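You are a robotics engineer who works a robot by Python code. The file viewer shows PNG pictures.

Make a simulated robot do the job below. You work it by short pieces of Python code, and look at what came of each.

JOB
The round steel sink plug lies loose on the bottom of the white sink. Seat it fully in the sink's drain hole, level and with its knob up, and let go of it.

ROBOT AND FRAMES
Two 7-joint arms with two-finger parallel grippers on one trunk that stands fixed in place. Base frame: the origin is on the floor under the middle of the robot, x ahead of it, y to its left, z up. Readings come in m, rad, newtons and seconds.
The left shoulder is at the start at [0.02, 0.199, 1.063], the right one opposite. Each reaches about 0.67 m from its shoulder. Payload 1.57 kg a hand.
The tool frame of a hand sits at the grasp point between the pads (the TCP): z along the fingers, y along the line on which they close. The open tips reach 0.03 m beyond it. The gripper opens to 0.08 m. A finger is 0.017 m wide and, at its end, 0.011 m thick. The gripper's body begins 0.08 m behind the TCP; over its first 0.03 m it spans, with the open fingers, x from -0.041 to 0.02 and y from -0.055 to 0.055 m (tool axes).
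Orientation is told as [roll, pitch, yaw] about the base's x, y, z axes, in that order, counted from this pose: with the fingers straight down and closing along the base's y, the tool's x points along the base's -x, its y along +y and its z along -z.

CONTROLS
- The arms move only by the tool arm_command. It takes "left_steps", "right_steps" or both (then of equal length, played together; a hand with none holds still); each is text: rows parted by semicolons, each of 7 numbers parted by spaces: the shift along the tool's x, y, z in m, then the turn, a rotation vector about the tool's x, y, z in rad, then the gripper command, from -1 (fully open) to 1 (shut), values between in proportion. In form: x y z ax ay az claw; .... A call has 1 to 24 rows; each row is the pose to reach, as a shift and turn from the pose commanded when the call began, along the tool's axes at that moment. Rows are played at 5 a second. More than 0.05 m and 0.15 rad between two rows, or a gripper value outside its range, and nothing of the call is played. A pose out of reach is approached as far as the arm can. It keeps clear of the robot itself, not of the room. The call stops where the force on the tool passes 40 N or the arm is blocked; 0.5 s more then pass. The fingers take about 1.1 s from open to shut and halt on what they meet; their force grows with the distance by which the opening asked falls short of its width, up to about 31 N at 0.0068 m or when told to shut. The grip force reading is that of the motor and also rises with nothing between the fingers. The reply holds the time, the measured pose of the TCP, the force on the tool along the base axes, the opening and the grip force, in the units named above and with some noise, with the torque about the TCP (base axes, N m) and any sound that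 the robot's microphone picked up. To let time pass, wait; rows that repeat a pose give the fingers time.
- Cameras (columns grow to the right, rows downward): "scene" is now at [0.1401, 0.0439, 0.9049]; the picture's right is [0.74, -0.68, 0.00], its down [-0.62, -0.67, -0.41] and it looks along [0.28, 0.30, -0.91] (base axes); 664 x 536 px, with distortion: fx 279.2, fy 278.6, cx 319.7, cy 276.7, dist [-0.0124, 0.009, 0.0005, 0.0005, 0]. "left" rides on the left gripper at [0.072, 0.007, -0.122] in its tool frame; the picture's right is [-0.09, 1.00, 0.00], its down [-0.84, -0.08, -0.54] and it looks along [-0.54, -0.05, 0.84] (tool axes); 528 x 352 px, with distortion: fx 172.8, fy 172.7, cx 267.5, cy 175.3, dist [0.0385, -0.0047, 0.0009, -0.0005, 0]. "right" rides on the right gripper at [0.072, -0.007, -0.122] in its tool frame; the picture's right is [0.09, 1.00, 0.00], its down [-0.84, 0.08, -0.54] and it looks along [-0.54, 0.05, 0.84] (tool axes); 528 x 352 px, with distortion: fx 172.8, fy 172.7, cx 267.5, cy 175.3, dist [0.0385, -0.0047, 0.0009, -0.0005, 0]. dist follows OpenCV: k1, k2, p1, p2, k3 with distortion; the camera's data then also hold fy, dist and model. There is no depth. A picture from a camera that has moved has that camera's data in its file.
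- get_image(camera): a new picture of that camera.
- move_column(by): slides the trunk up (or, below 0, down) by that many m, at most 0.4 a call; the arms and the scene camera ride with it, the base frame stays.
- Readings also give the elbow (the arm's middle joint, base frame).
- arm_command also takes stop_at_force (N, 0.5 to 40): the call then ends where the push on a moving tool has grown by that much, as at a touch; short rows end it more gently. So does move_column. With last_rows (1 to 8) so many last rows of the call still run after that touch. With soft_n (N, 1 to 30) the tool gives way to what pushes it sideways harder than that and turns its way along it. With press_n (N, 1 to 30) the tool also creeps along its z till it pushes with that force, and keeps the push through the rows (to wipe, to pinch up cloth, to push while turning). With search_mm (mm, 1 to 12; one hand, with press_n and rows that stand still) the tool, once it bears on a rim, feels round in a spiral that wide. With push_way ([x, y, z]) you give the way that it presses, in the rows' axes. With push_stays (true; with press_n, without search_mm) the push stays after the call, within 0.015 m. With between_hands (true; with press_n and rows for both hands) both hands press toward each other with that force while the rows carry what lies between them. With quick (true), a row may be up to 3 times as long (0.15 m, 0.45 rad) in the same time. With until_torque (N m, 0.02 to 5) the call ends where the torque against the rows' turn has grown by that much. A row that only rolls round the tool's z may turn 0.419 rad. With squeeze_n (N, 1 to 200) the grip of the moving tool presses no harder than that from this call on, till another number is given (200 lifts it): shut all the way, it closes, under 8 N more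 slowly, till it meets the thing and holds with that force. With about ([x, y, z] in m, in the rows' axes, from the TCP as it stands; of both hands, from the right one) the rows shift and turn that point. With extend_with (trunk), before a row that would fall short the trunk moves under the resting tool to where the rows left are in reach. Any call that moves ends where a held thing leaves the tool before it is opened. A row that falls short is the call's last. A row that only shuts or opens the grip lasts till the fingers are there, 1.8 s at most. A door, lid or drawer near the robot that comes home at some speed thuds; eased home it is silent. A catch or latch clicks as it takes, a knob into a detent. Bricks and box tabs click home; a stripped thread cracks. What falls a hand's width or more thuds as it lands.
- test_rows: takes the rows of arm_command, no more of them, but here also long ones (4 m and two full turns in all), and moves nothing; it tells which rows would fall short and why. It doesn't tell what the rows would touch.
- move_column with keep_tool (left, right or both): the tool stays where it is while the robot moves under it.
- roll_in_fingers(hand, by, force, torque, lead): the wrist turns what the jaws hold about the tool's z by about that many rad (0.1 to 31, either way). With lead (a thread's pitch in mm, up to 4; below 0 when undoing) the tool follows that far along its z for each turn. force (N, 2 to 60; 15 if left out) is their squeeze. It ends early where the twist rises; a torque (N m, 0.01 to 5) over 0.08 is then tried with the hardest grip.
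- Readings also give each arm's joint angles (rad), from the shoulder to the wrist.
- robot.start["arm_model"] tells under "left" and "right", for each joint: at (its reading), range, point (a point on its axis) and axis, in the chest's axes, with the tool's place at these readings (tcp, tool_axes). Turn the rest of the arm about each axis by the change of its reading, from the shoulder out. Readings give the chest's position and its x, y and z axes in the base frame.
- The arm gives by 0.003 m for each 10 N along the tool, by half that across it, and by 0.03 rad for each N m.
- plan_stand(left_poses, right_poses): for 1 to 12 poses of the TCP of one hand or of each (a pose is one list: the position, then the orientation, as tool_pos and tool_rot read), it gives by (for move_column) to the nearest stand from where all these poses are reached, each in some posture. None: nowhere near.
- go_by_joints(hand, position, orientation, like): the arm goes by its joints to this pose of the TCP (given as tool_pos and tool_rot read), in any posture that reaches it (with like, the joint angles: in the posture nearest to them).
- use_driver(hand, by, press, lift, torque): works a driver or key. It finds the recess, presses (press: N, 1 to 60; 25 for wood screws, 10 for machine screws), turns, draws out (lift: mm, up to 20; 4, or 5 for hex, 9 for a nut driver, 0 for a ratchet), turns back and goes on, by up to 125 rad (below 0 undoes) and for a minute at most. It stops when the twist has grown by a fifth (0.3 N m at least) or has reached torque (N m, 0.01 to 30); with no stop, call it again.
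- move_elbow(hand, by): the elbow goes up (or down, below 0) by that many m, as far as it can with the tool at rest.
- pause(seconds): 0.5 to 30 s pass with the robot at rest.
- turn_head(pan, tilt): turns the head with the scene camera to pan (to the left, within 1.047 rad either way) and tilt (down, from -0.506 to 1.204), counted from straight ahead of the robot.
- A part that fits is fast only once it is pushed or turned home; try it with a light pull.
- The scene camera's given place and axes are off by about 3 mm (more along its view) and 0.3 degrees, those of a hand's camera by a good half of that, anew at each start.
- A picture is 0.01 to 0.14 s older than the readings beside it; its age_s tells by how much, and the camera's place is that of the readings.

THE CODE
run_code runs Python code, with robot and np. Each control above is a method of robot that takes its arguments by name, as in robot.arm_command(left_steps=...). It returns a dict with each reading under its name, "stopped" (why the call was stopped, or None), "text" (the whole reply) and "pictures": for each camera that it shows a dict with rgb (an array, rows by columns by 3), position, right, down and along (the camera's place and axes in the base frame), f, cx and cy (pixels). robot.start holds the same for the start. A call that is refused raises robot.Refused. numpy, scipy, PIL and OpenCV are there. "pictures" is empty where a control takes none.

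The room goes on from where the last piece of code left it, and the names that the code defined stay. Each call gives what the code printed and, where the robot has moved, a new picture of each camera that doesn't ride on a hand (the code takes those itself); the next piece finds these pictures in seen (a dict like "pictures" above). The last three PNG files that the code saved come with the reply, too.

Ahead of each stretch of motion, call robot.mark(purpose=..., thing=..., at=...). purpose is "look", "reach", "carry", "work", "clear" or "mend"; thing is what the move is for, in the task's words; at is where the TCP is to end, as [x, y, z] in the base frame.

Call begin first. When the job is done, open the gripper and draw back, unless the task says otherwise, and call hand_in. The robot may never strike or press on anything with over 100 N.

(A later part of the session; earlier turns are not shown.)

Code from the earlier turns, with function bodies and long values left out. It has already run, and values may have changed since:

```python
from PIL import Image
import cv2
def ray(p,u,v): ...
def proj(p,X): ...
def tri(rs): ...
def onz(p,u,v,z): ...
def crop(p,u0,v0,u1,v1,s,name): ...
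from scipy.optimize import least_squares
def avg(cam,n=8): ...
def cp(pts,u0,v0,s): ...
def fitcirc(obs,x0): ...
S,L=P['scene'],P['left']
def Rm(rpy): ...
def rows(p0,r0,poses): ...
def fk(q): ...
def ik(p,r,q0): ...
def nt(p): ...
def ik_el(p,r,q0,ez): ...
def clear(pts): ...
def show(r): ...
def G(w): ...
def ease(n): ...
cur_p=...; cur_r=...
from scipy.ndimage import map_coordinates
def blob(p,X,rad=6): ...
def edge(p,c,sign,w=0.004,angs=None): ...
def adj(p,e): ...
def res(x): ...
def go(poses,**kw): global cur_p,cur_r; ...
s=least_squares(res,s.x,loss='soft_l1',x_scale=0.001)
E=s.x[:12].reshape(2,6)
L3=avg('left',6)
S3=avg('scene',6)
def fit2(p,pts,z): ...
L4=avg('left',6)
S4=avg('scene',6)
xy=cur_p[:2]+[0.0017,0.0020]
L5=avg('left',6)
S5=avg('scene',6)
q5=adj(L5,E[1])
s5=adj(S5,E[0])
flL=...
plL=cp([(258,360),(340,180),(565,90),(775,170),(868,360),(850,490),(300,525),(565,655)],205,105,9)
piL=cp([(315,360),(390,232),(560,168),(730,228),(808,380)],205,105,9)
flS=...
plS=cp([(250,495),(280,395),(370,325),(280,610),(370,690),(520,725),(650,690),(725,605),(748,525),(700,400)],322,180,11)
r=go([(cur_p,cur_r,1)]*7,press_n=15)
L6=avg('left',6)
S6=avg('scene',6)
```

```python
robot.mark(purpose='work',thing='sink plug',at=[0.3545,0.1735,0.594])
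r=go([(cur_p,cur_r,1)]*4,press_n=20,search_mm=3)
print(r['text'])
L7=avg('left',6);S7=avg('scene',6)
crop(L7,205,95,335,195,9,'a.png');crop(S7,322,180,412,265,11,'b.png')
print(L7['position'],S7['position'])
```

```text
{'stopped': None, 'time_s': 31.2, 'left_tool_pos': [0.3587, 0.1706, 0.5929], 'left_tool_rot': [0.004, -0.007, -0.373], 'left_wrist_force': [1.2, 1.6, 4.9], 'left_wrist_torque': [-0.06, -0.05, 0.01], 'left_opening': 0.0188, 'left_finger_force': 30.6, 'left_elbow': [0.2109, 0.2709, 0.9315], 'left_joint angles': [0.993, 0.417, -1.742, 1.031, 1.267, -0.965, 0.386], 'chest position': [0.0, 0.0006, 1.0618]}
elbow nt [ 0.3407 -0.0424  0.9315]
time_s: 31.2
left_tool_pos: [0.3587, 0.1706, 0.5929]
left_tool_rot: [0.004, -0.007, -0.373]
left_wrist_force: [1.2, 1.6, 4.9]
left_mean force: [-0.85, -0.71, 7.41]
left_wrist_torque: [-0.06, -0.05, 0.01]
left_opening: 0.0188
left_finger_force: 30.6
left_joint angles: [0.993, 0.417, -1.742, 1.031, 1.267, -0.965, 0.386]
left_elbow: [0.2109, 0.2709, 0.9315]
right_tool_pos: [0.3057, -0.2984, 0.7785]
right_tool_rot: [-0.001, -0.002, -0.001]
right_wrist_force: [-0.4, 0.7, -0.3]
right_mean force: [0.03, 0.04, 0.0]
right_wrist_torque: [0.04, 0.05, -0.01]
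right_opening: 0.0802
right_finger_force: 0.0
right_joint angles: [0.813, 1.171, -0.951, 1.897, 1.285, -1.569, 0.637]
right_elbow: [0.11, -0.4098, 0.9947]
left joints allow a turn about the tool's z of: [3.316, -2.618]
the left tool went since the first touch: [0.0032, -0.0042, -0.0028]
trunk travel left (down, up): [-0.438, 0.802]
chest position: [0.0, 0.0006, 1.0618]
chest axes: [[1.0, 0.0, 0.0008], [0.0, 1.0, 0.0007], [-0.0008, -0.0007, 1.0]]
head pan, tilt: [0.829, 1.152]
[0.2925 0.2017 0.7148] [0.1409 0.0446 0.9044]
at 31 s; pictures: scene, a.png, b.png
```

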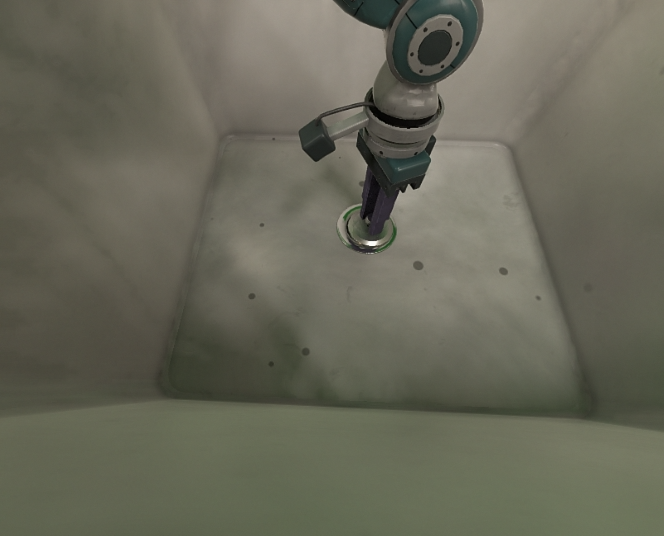

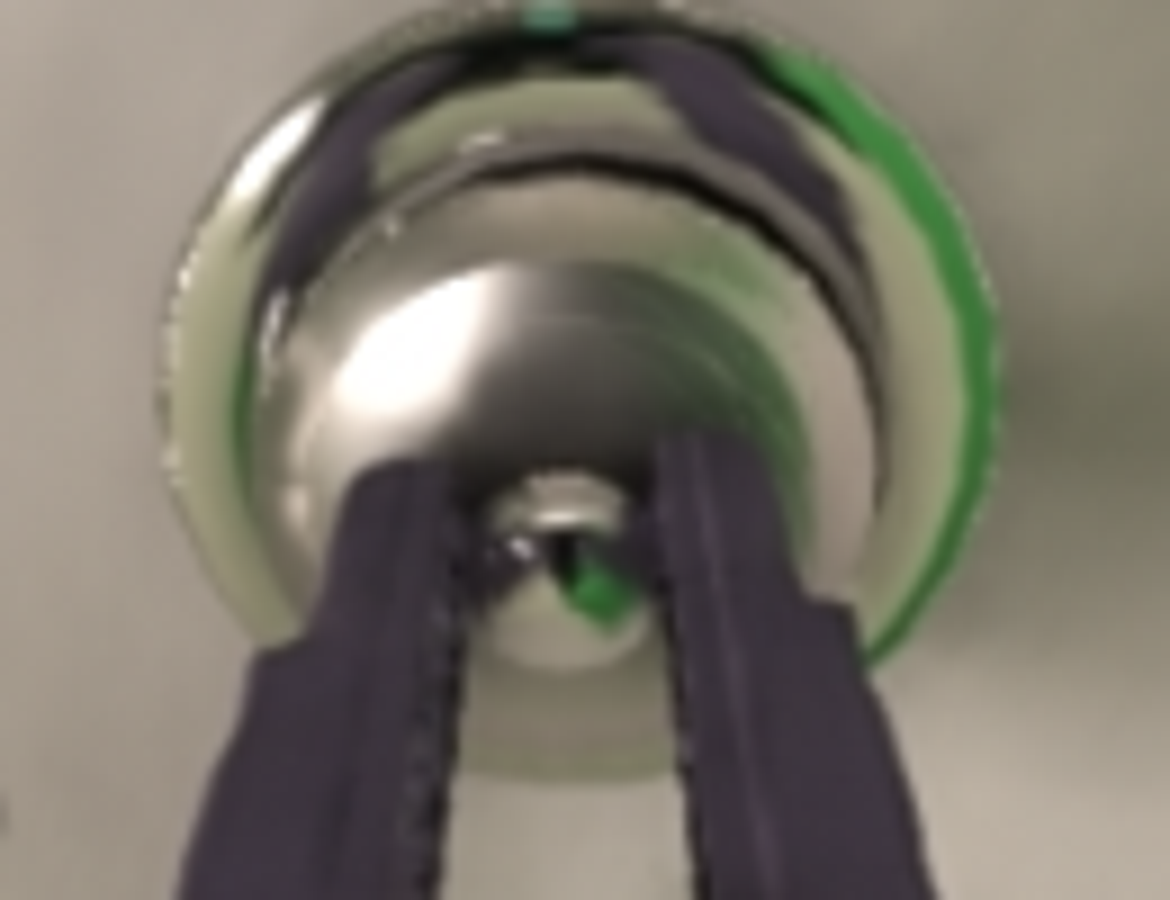

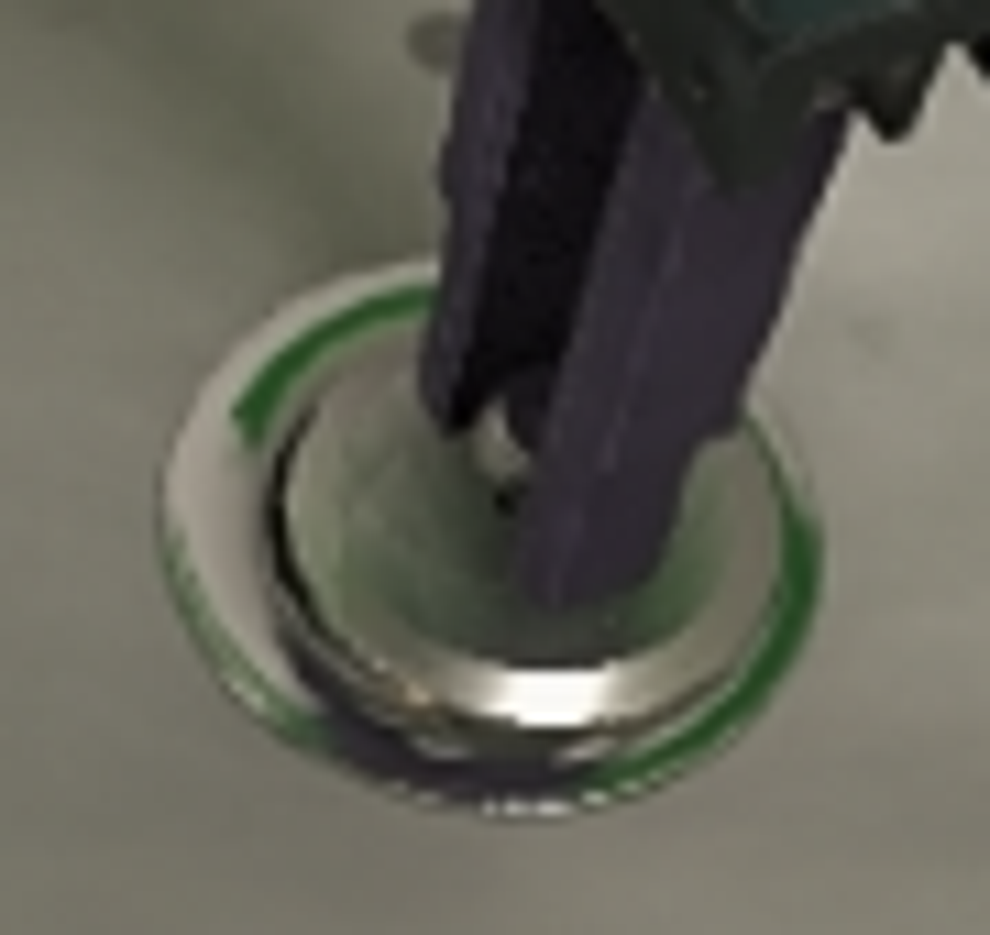

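```python
L7=avg('left',12);S7=avg('scene',12)
def tile(ps,box,sc,name):
    ims=[np.array(Image.fromarray(p['rgb'][box[1]:box[3],box[0]:box[2]]).resize(((box[2]-box[0])*sc,(box[3]-box[1])*sc),Image.LANCZOS)) for p in ps]
    Image.fromarray(np.vstack([np.hstack(ims[:2]),np.hstack(ims[2:])])).save(name)
tile([L3,L4,L6,L7],(218,92,320,190),7,'a.png')
tile([S,S4,S6,S7],(330,192,406,260),9,'b.png')
sp=s.x[12:33].reshape(-1,3)
for nm,p in [('L4',L4),('L5',L5),('L6',L6),('L7',L7)]:
    q=adj(p,E[1]);print(nm,p['position'],[onz(q,*blob(q,sp[j],10),0.554)[:2] for j in [0,2,3] if blob(q,sp[j],10) is not None])
crop(L7,0,0,528,352,2,'left.png')
```

```text
L4 [0.2862 0.2022 0.7388] [array([0.3608, 0.0794]), array([0.4081, 0.2361]), array([0.4651, 0.2928])]
L5 [0.2885 0.204  0.7189] [array([0.3617, 0.0788]), array([0.4107, 0.2363]), array([0.4666, 0.2934])]
L6 [0.2891 0.2047 0.7178] [array([0.3613, 0.0799]), array([0.4102, 0.2373]), array([0.4658, 0.2943])]
L7 [0.2925 0.2017 0.7148] [array([0.3616, 0.0794]), array([0.4107, 0.237 ]), array([0.4665, 0.2942])]
at 31 s; pictures: a.png, b.png, left.png
```

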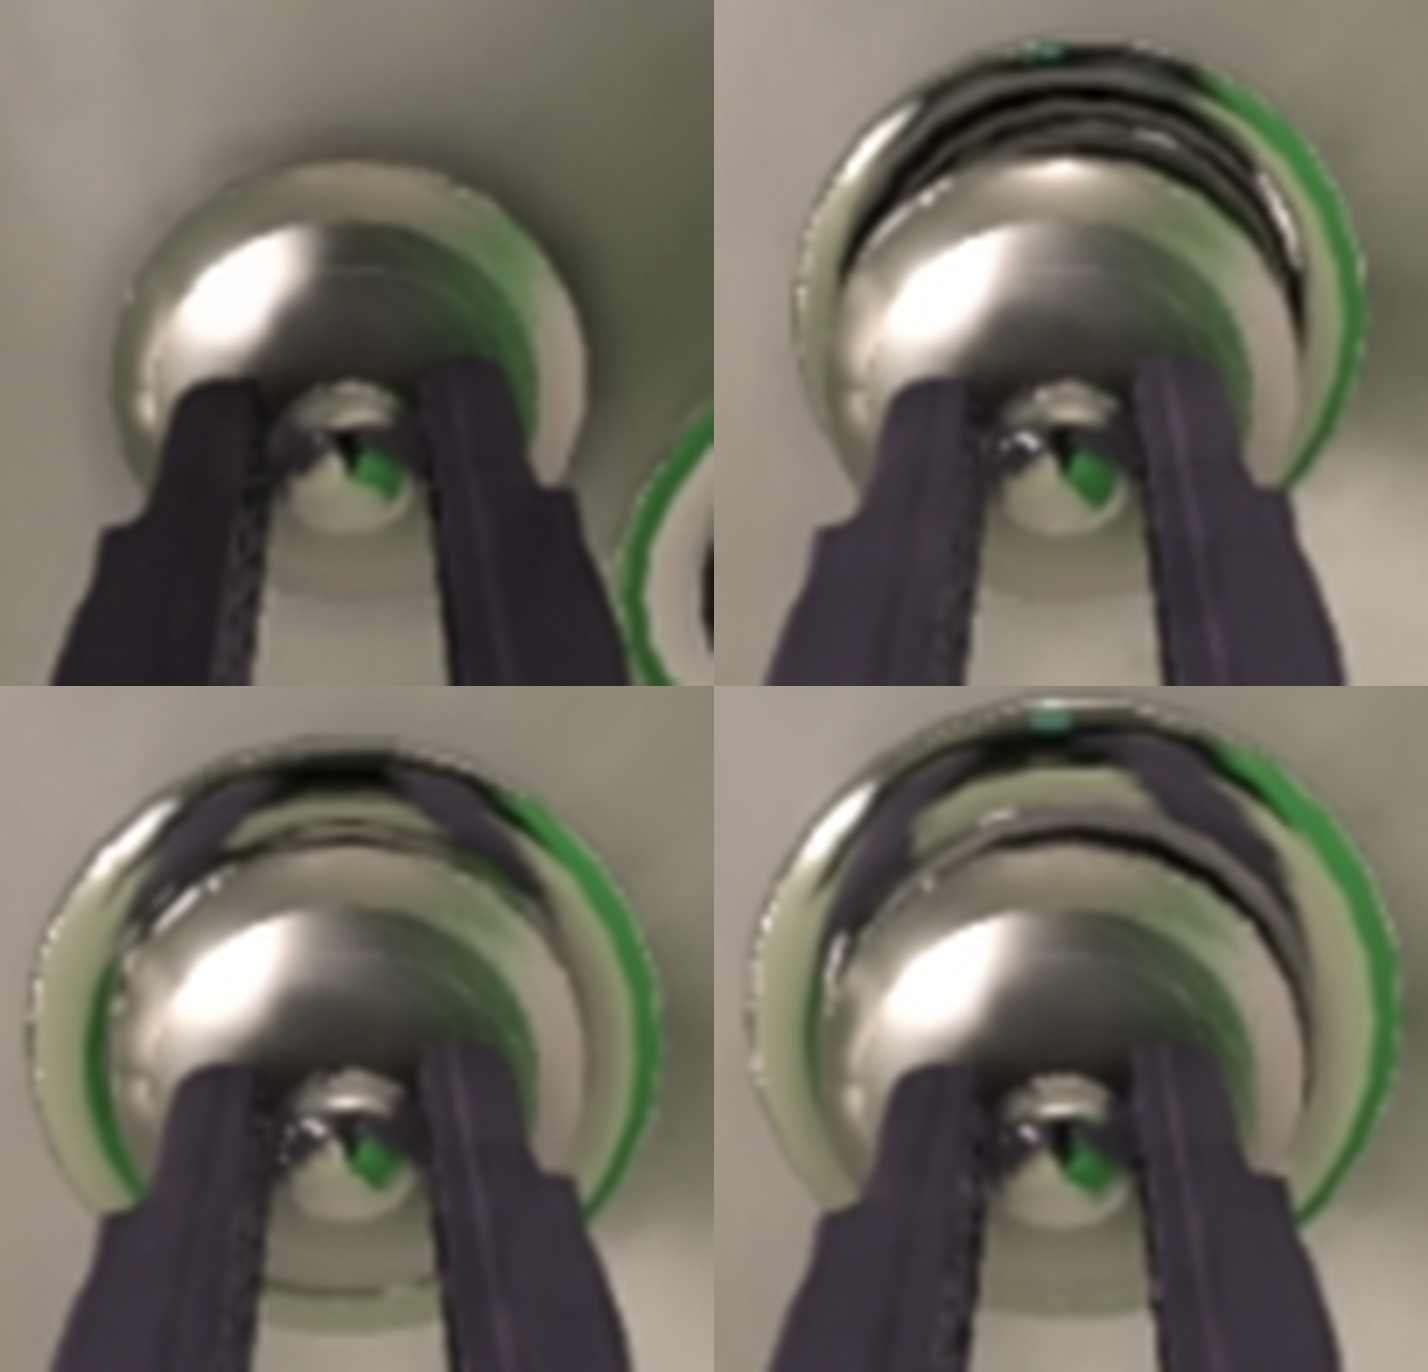

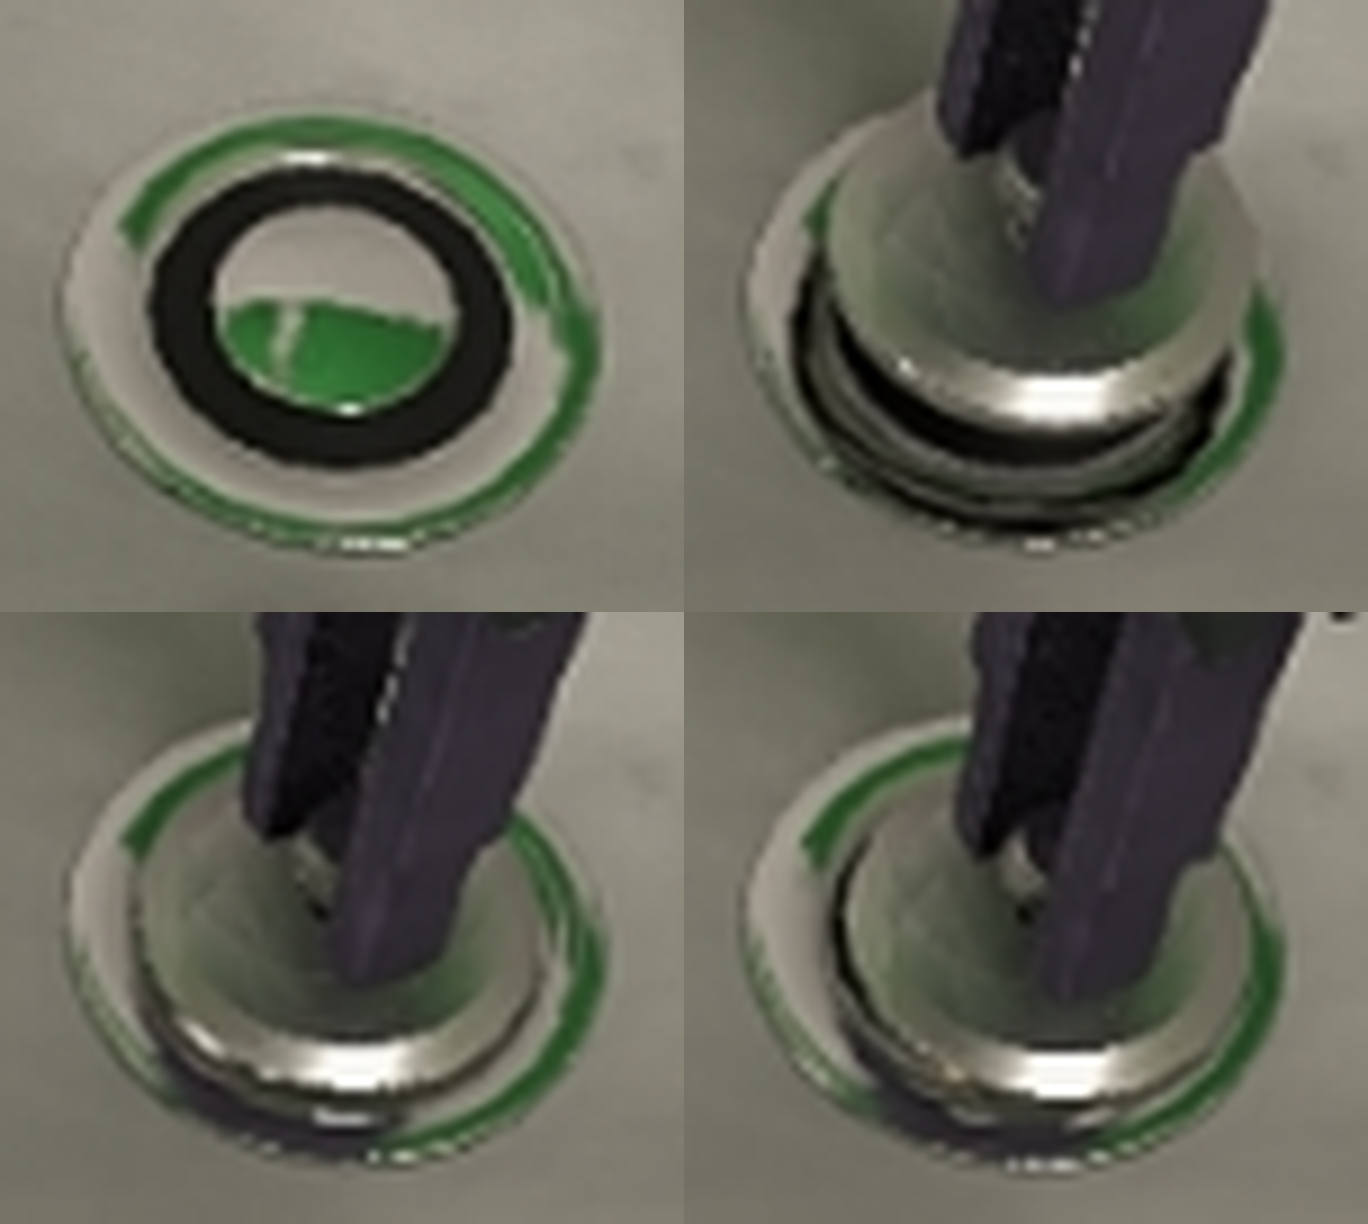

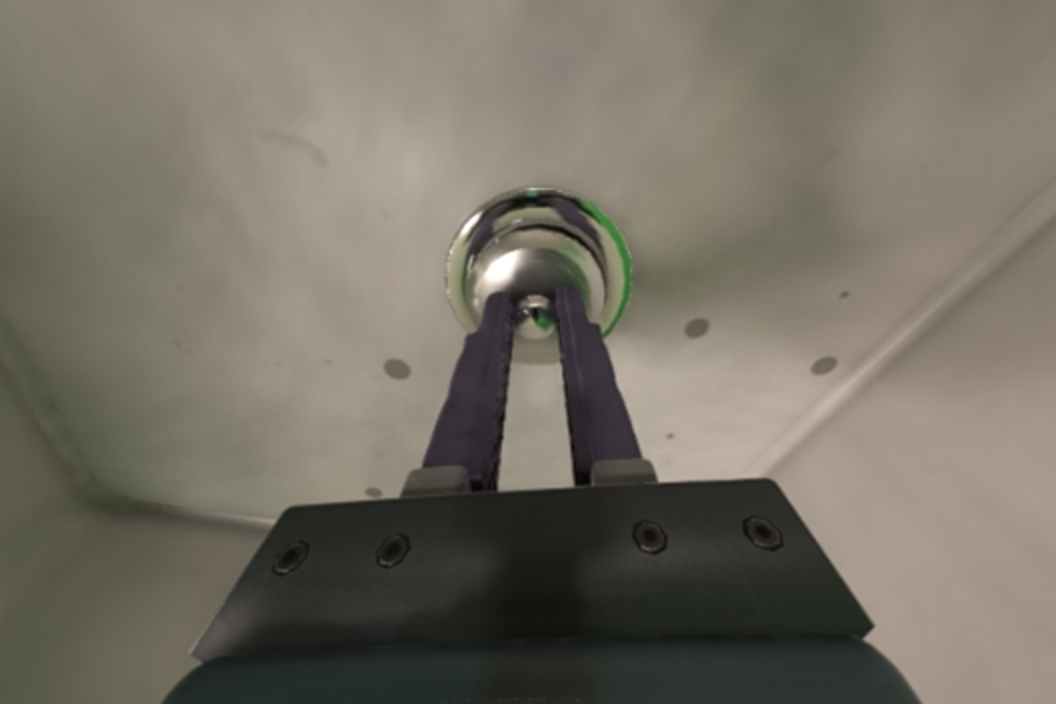

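```python
def gedge(p,c,angs,w=0.002):
    im=cv2.GaussianBlur(p['rgb'].astype(np.float32),(0,0),0.5);out=[]
    for a in angs:
        rr=np.linspace(c[3]-w,c[3]+w,41);X=np.c_[c[0]+rr*np.cos(a),c[1]+rr*np.sin(a),np.full(41,c[2])]
        uv=proj(p,X);val=np.array([map_coordinates(im[...,k],[uv[:,1],uv[:,0]],order=3) for k in range(3)])
        if ((val[2]>val[1]+4)).any(): continue
        d=np.linalg.norm(np.gradient(val,axis=1),axis=0);i=d.argmax()
        if 3<i<37: out.append(uv[i])
    return np.array(out)
angs=np.linspace(0,2*np.pi,90,endpoint=False)
def refine(p,k,idx):
    q=adj(p,E[k]);o=[(j,blob(q,sp[j],10 if k else 7)) for j in idx]
    def f(d):
        qq=dict(q);qq['position']=q['position']+d
        return np.r_[np.ravel([(proj(qq,sp[j])[0]-b)/0.2 for j,b in o]),d/np.array([.002,.002,.0007])]
    d=least_squares(f,np.zeros(3),x_scale=1e-3).x;q['position']=q['position']+d;return q,d
def st(pl,ps,c0,il,isn,nm):
    ql,dl=refine(pl,1,il);qs,ds=refine(ps,0,isn);print(nm,'cam corr',dl,ds)
    outs=[];ims=[]
    for lab,cc in [('in',[c0[0],c0[1],c0[2],0.0267]),('out',[c0[0],c0[1],c0[2]-0.004,0.0336]),('flange',[0.3530,0.1733,0.553,0.0453])]:
        for it in range(2):
            o=[(q,gedge(q,cc,angs)) for q in (ql,qs)]
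            f=lambda x:[np.linalg.norm(onz(q,u,v,x[2])[:2]-x[:2])-x[3] for q,pts in o for u,v in pts]
            so=least_squares(f,cc,loss='cauchy',f_scale=0.0004,x_scale=1e-3);cc=so.x
        print('  ',lab,cc,np.median(np.abs(so.fun)).round(5),[len(x[1]) for x in o]);outs.append(o)
    for i,(q,box,sc) in enumerate([(ql,(218,90,320,192),6),(qs,(332,194,400,262) if c0[0]>.3 else (335,250,403,318),9)]):
        im=np.array(Image.fromarray(q['rgb'][box[1]:box[3],box[0]:box[2]]).resize((612,612),Image.LANCZOS))
        for o,col in zip(outs,[(255,0,0),(0,0,255),(255,255,0)]):
            for u,v in o[i][1]: cv2.circle(im,(int((u-box[0]+.5)*sc),int((v-box[1]+.5)*sc)),2,col,-1)
        ims.append(im)
    Image.fromarray(np.hstack(ims)).save(nm+'.png');return ql,qs
_=st(L3,S3,[0.288,0.108,0.5602],[0,2,3],[1,3,4,5,6],'s3')
_=st(L6,S6,[0.3535,0.1725,0.5605],[0,2,3],[0,1,4,5,6],'s6')
_=st(L7,S7,[0.3565,0.169,0.5605],[0,2,3],[0,1,4,5,6],'s7')
```

```text
s3 cam corr [-0.0026 -0.0003  0.0002] [ 0.0006 -0.0003 -0.0003]
   in [0.2872 0.1071 0.5614 0.0264] 0.00028 [58, 68]
   out [0.2871 0.1068 0.5602 0.0333] 0.00031 [68, 72]
   flange [0.3526 0.1728 0.5557 0.0445] 0.0003 [79, 56]
s6 cam corr [-0.0004 -0.0004 -0.0006] [ 0.0004 -0.0003 -0.0003]
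   in [0.3532 0.1729 0.5601 0.0269] 0.00019 [57, 57]
   out [0.3532 0.1729 0.5578 0.0336] 0.00028 [65, 56]
   flange [0.353  0.1726 0.556  0.0443] 0.00025 [68, 65]
s7 cam corr [-0.0007 -0.0001 -0.0008] [ 0.0005 -0.0004 -0.0003]
   in [0.3559 0.1688 0.5609 0.027 ] 0.00014 [45, 54]
   out [0.356  0.1688 0.5583 0.0337] 0.00025 [57, 62]
   flange [0.3529 0.1725 0.5557 0.0444] 0.00029 [61, 70]
at 31 s; pictures: s3.png, s6.png, s7.png
```

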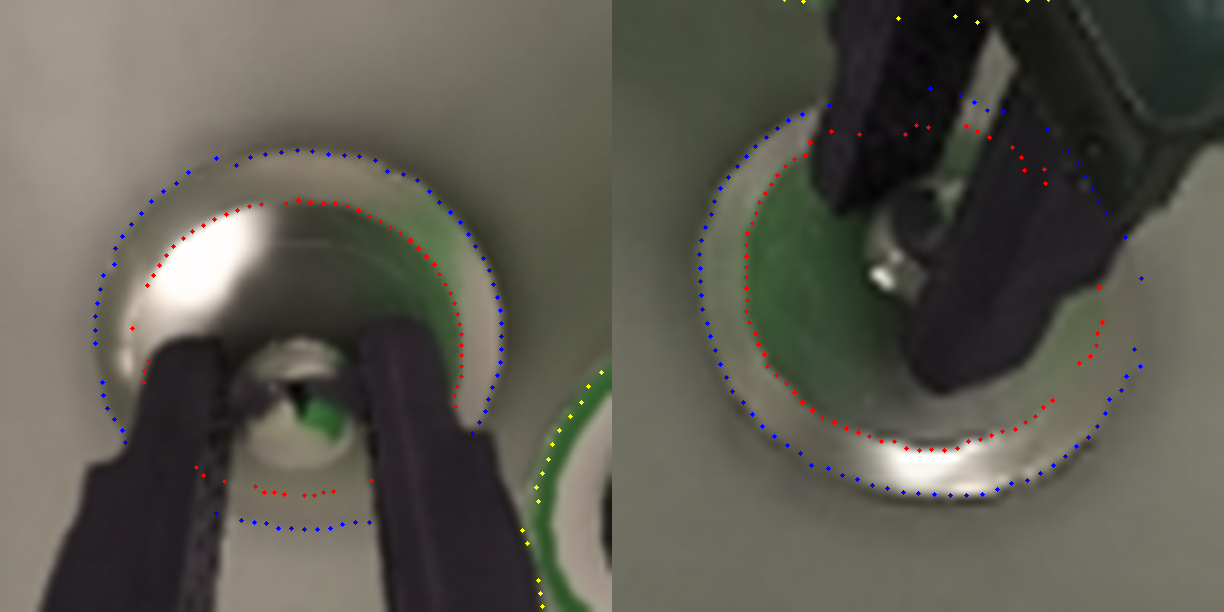

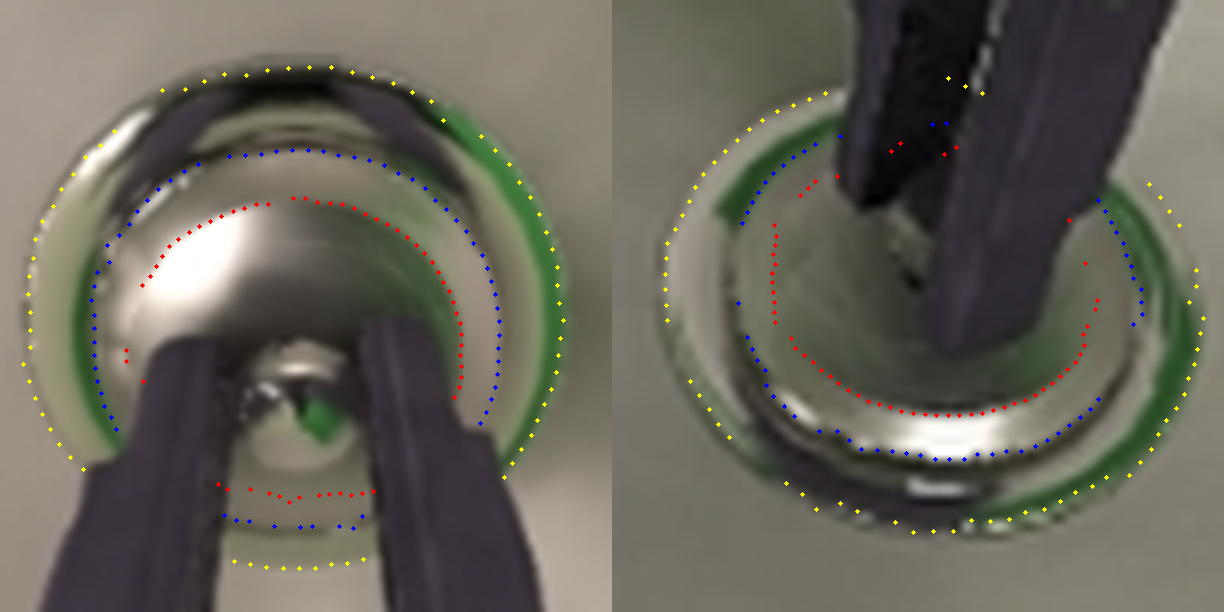

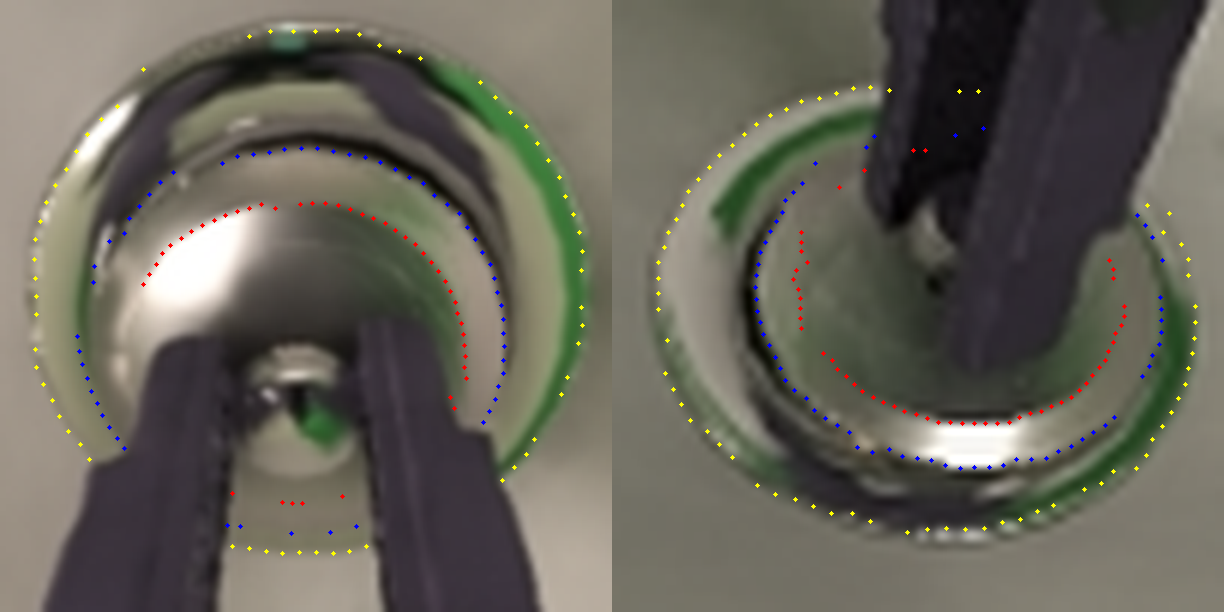

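```python
a=cur_p.copy();d=np.array([-0.0031,0.0037,0])
robot.mark(purpose='mend',thing='sink plug',at=(a+d).tolist())
r=go([(a+[0,0,0.003],cur_r,1),(a+0.3*d+[0,0,0.005],cur_r,1),(a+0.8*d+[0,0,0.0055],cur_r,1),(a+d+[0,0,0.005],cur_r,1)])
L8=avg('left',8);S8=avg('scene',8);print(L8['position'])
dz=L8['position'][2]-L7['position'][2]
_=st(L8,S8,[0.353,0.1726,0.5607+dz],[0,2,3],[0,1,4,5,6],'s8')
```

```text
{'stopped': None, 'time_s': 32.1, 'left_tool_pos': [0.3533, 0.1726, 0.5962], 'left_tool_rot': [0.0, 0.0, -0.36], 'left_wrist_force': [-0.4, -0.6, -1.1], 'left_wrist_torque': [0.03, 0.0, 0.02], 'left_opening': 0.0188, 'left_finger_force': 31.0, 'left_elbow': [0.2091, 0.2806, 0.9375], 'left_joint angles': [1.0, 0.45, -1.744, 1.084, 1.258, -0.977, 0.415], 'chest position': [0.0004, 0.0007, 1.0629]}
elbow nt [ 0.3463 -0.0506  0.9375]
[0.287  0.204  0.7182]
s8 cam corr [-0.0002 -0.0005 -0.0007] [ 0.0004 -0.0002 -0.0003]
   in [0.3504 0.1712 0.5639 0.027 ] 0.00015 [47, 50]
   out [0.3541 0.1733 0.5554 0.0344] 0.0005 [47, 63]
   flange [0.3526 0.1726 0.5565 0.0441] 0.00028 [65, 67]
at 32 s; pictures: scene, s8.png
```

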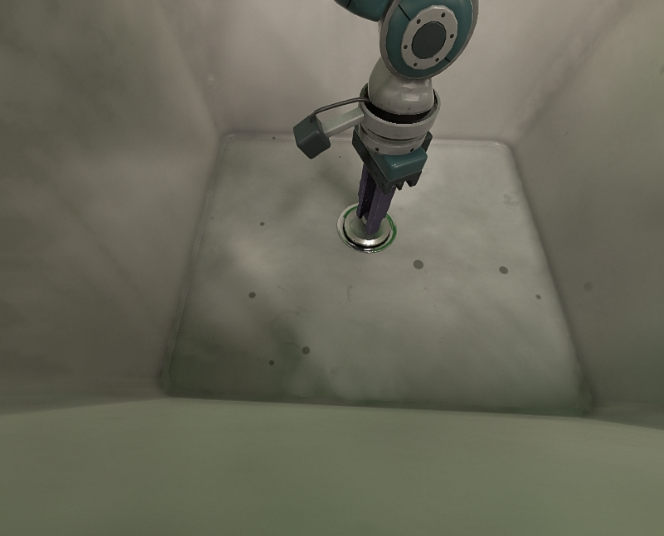

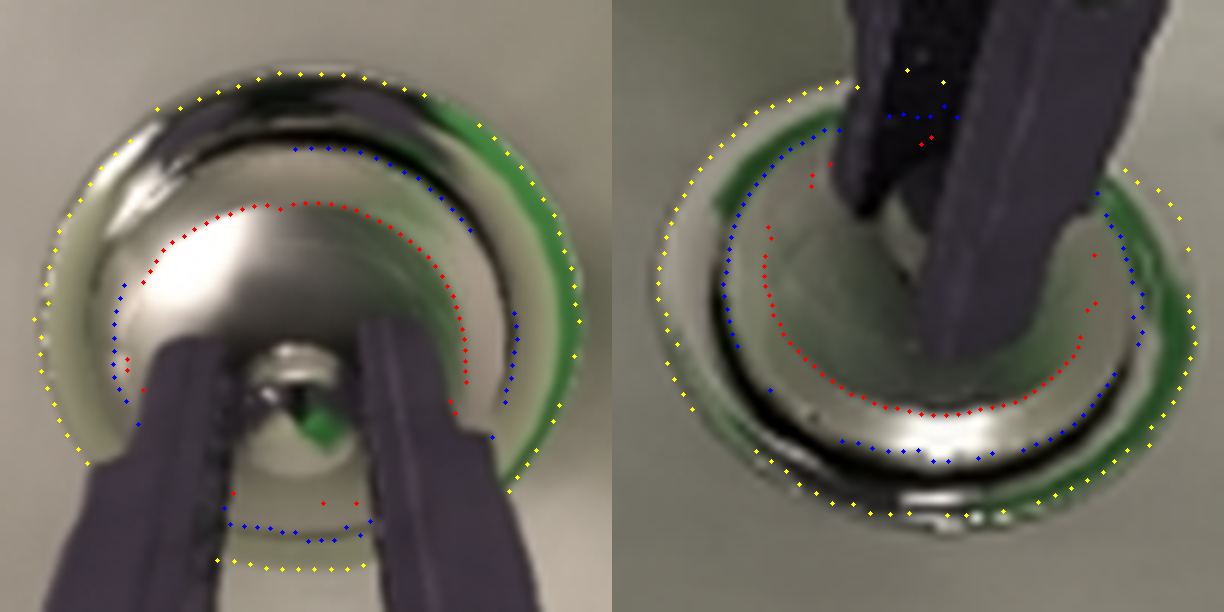

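```python
a=cur_p.copy();d=np.array([0.0021,0.0013,0])
robot.mark(purpose='mend',thing='sink plug',at=[0.3555,0.174,0.593])
r=go([(a+d+[0,0,z],cur_r,1) for z in [-0.0003,-0.0012,-0.0024,-0.0036,-0.0048,-0.006,-0.0072,-0.0085]],stop_at_force=4)
L9=avg('left',8);S9=avg('scene',8);print(L9['position'])
_=st(L9,S9,[0.353,0.1726,0.5605],[0,2,3],[0,1,4,5,6],'s9')
```

```text
{'stopped': "stopped in row 7 (left hand): the force on the tool changed by as much as was asked; the commanded pose now lies on the row's line, as far along as the tool got", 'time_s': 34.0, 'left_tool_pos': [0.3546, 0.1749, 0.5927], 'left_tool_rot': [0.0, 0.0, -0.36], 'left_wrist_force': [0.1, 0.2, 0.7], 'left_wrist_torque': [0.0, -0.04, 0.0], 'left_opening': 0.0188, 'left_finger_force': 30.9, 'left_elbow': [0.2095, 0.2797, 0.9315], 'left_joint angles': [0.99, 0.442, -1.737, 1.052, 1.265, -0.969, 0.393], 'chest position': [0.0005, 0.0007, 1.0629]}
elbow nt [ 0.3459 -0.0496  0.9315]
[0.2877 0.2057 0.7148]
s9 cam corr [ 0.0007 -0.     -0.0005] [ 0.0005 -0.0003 -0.0004]
   in [0.3523 0.1733 0.5603 0.027 ] 0.00023 [48, 59]
   out [0.3524 0.1733 0.5578 0.0337] 0.00023 [55, 54]
   flange [0.3528 0.1728 0.5559 0.0442] 0.00028 [66, 65]
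at 34 s; pictures: scene, s9.png
```

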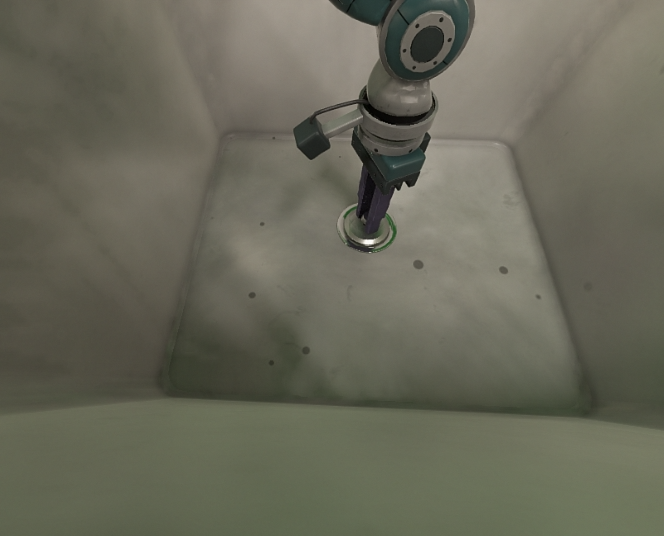

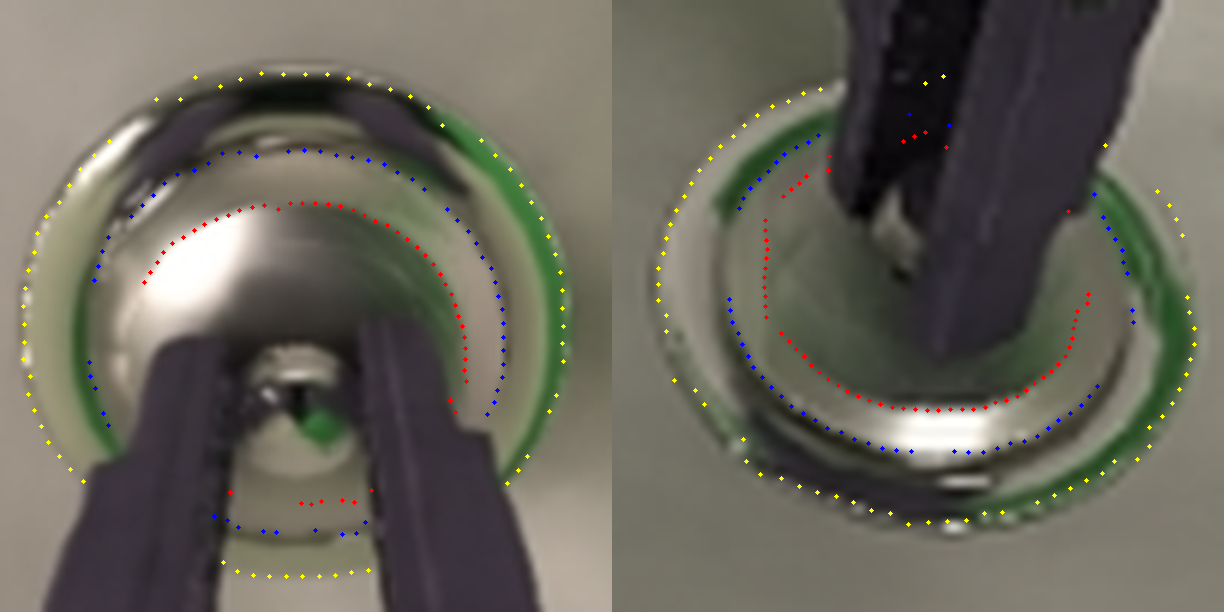

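```python
robot.mark(purpose='work',thing='sink plug',at=[float(cur_p[0]),float(cur_p[1]),0.592])
r=go([(cur_p,cur_r,1)]*7,press_n=28)
print([l for l in r['text'].split('\n') if 'mean' in l or 'sound' in l or 'click' in l])
L10=avg('left',8);S10=avg('scene',8);print(L10['position'])
_=st(L10,S10,[0.353,0.1726,0.5602],[0,2,3],[0,1,4,5,6],'s10')
```

```text
{'stopped': None, 'time_s': 35.5, 'left_tool_pos': [0.3559, 0.1735, 0.5869], 'left_tool_rot': [0.0, 0.001, -0.357], 'left_wrist_force': [-7.7, 0.8, 29.6], 'left_wrist_torque': [0.09, 0.01, 0.05], 'left_opening': 0.0189, 'left_finger_force': 31.2, 'left_elbow': [0.2089, 0.271, 0.9322], 'left_joint angles': [0.974, 0.41, -1.728, 0.993, 1.274, -0.956, 0.365], 'chest position': [0.0006, -0.0004, 1.063]}
elbow nt [ 0.3393 -0.0439  0.9322]
['left_mean force: [-5.38, -0.14, 20.31]', 'right_mean force: [-0.26, 0.19, 0.03]']
[0.2907 0.2052 0.7089]
s10 cam corr [-0.0007 -0.0001 -0.0003] [ 0.0005 -0.0003 -0.0003]
   in [0.3524 0.1733 0.5603 0.027 ] 0.00025 [53, 63]
   out [0.3526 0.1733 0.5577 0.0338] 0.00024 [57, 58]
   flange [0.3528 0.1726 0.5558 0.0443] 0.00031 [66, 64]
at 36 s; pictures: scene, s10.png
```

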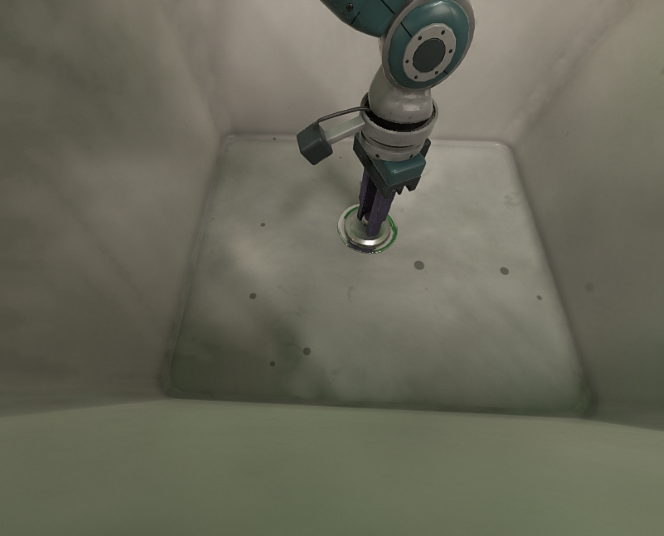

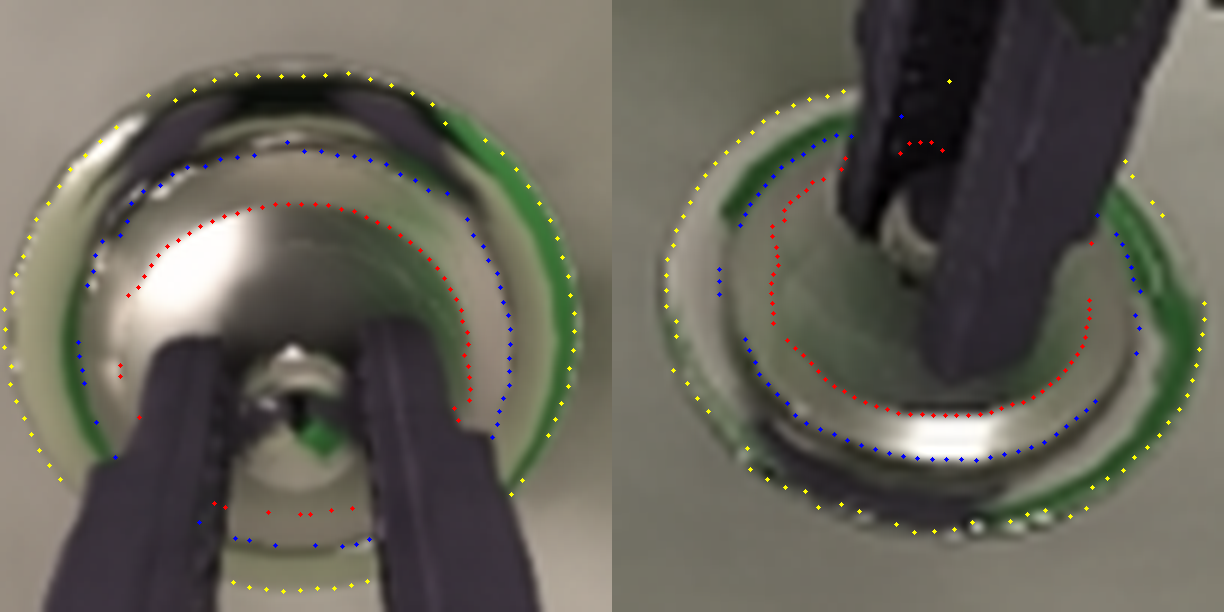

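```python
g=robot.get_image(camera='left');print(g['text'])
```

```text
taken
at 36 s; pictures: none, as the robot has not moved
```

```python
a=cur_p.copy();b=np.array([0.345,0.19,0.78]);c1=a+[0,0,0.12]
robot.mark(purpose='clear',thing='sink plug',at=b.tolist())
poses=[(a,cur_r,G(0.04))]+[((1-s)**2*a+2*s*(1-s)*c1+s*s*b,cur_r,G(0.04+0.04*s)) for s in ease(11)]
t=robot.test_rows(left_steps=rows(cur_p,cur_r,poses));print(t['text'])
if 'every row' in t['text']:
    r=go(poses)
    L11=avg('left',10);S11=avg('scene',10)
    u,v=proj(L11,[0.353,0.173,0.56])[0].astype(int)
    crop(L11,u-35,v-35,u+35,v+35,12,'a.png');crop(S11,322,185,412,270,10,'b.png')
    _=st(L11,S11,[0.353,0.1726,0.5602],[0,2,3,4],[0,1,4,5,6],'s11')
```

```text
every row is in reach
{'stopped': None, 'time_s': 39.4, 'left_tool_pos': [0.3424, 0.1907, 0.7716], 'left_tool_rot': [0.0, -0.001, -0.357], 'left_wrist_force': [0.1, -1.3, 1.1], 'left_wrist_torque': [0.01, 0.05, -0.06], 'left_opening': 0.0796, 'left_finger_force': 0.0, 'left_elbow': [0.2013, 0.3559, 1.025], 'left_joint angles': [1.368, 0.817, -1.623, 1.768, 1.391, -1.4, 0.611], 'chest position': [-0.0006, 0.0008, 1.063]}
elbow nt [ 0.394  -0.1093  1.025 ]
Traceback (most recent call last):
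  File "code25", line 11, in <module>
    _=st(L11,S11,[0.353,0.1726,0.5602],[0,2,3,4],[0,1,4,5,6],'s11')
  File "code20", line 19, in st
    ql,dl=refine(pl,1,il);qs,ds=refine(ps,0,isn);print(nm,'cam corr',dl,ds)
          ~~~~~~^^^^^^^^^
  File "code20", line 17, in refine
    d=least_squares(f,np.zeros(3),x_scale=1e-3).x;q['position']=q['position']+d;return q,d
      ~~~~~~~~~~~~~^^^^^^^^^^^^^^^^^^^^^^^^^^^^
  File "code20", line 16, in f
    return np.r_[np.ravel([(proj(qq,sp[j])[0]-b)/0.2 for j,b in o]),d/np.array([.002,.002,.0007])]
                            ~~~~~~~~~~~~~~~~~^~
TypeError: unsupported operand type(s) for -: 'float' and 'NoneType'
at 39 s; pictures: scene, a.png, b.png
```

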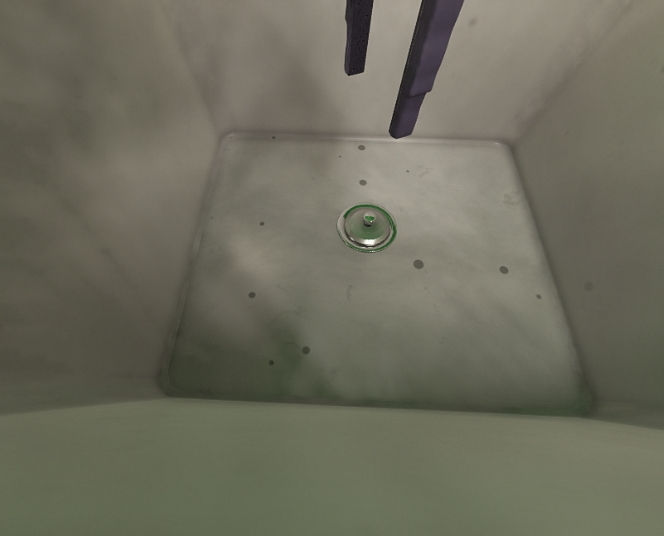

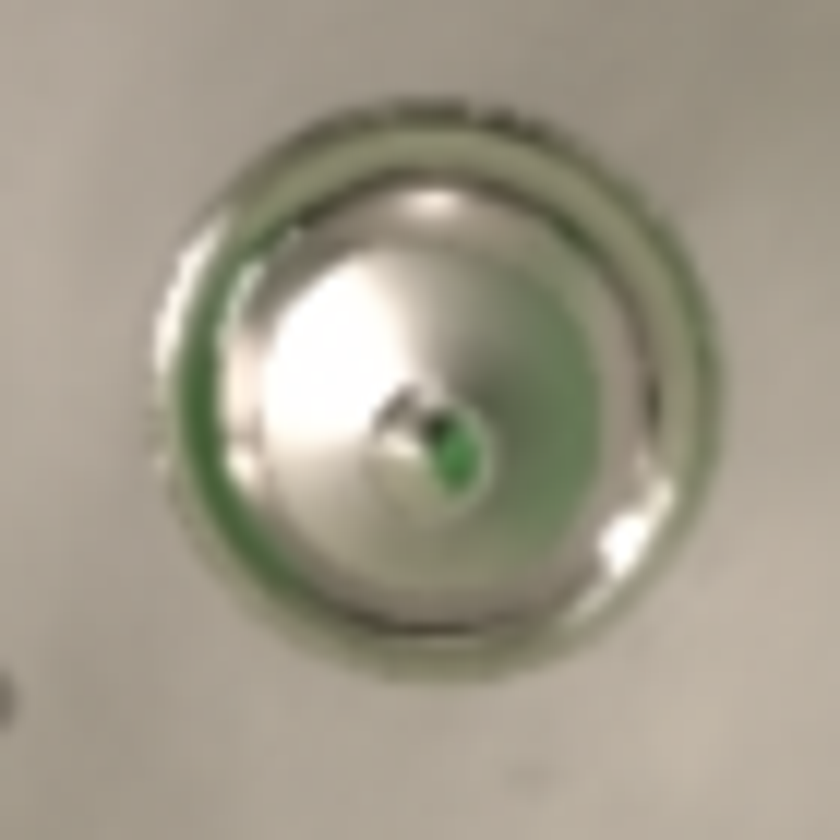

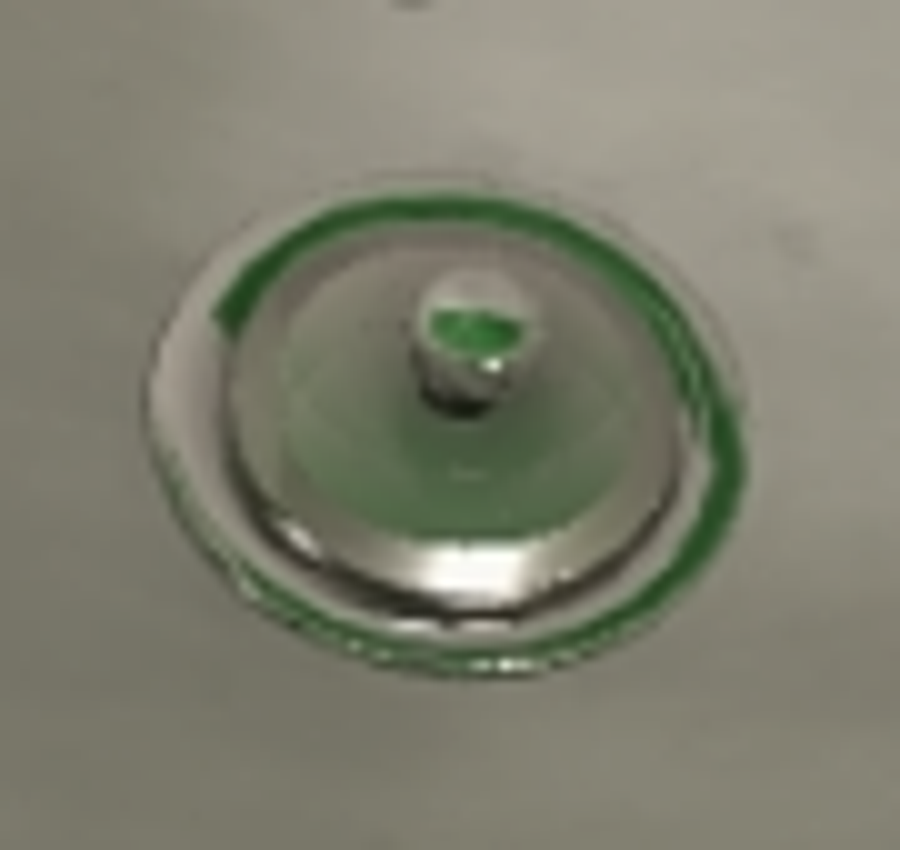

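```python
ql,qs=st(L11,S11,[0.353,0.1726,0.5602],[0,2,3],[0,1,4,5,6],'s11')
print('knob',tri([ray(ql,*cp([(430,458)],u-35,v-35,12)[0]),ray(qs,*cp([(477,323)],322,185,10)[0])]))
```

```text
s11 cam corr [-0.0246  0.0209 -0.0022] [ 0.0003 -0.0003 -0.0002]
   in [0.3518 0.1717 0.5619 0.027 ] 0.00027 [51, 75]
   out [0.3526 0.1722 0.5582 0.0337] 0.00039 [38, 73]
   flange [0.3535 0.1734 0.5512 0.0451] 0.00039 [44, 52]
knob (array([0.3434, 0.1834, 0.5681]), [np.float64(0.016271602597386737), np.float64(0.016271602597386713)])
at 39 s; pictures: s11.png
```

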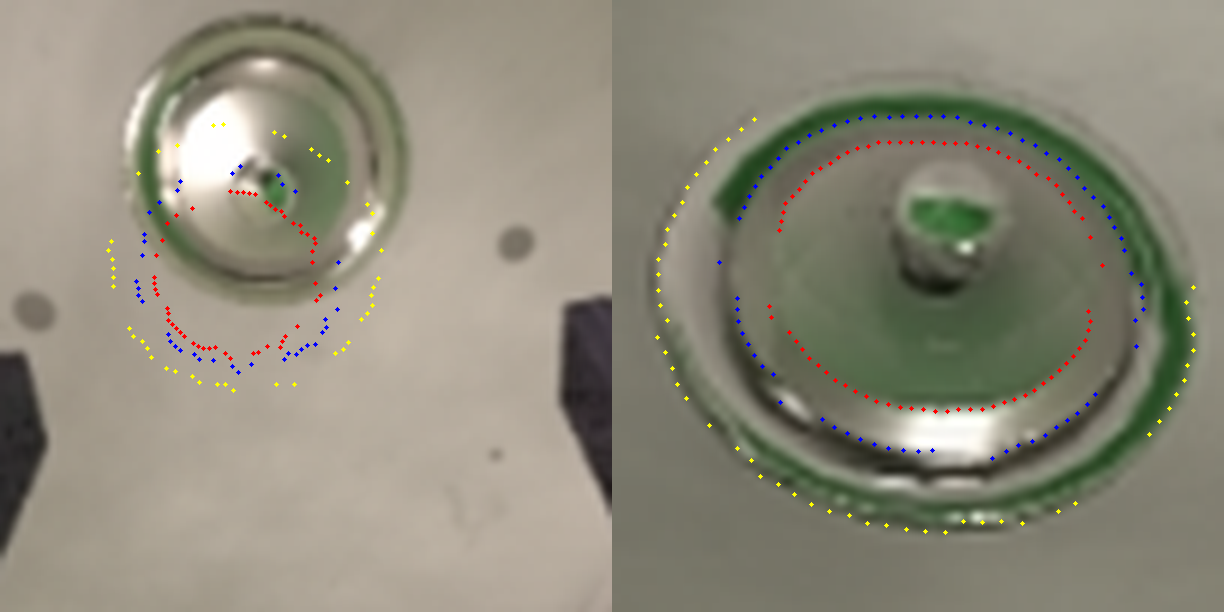

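```python
_b=blob
blob=lambda p,X,rad=6:_b(p,X,min(rad,6))
ql,qs=st(L11,S11,[0.353,0.1726,0.5602],[2],[0,1,4,5,6],'s11')
print('knob',tri([ray(ql,*cp([(430,458)],u-35,v-35,12)[0]),ray(qs,*cp([(477,323)],322,185,10)[0])]))
```

```text
s11 cam corr [-0.0002 -0.0013 -0.    ] [-0.0002 -0.0003  0.0002]
   in [0.3521 0.1723 0.5609 0.0271] 0.00024 [84, 77]
   out [0.3519 0.1725 0.5588 0.0334] 0.00027 [75, 71]
   flange [0.3529 0.1726 0.553  0.0456] 0.0003 [84, 60]
knob (array([0.3526, 0.1723, 0.5772]), [np.float64(5.824152687427048e-05), np.float64(5.824152687420766e-05)])
at 39 s; pictures: s11.png
```

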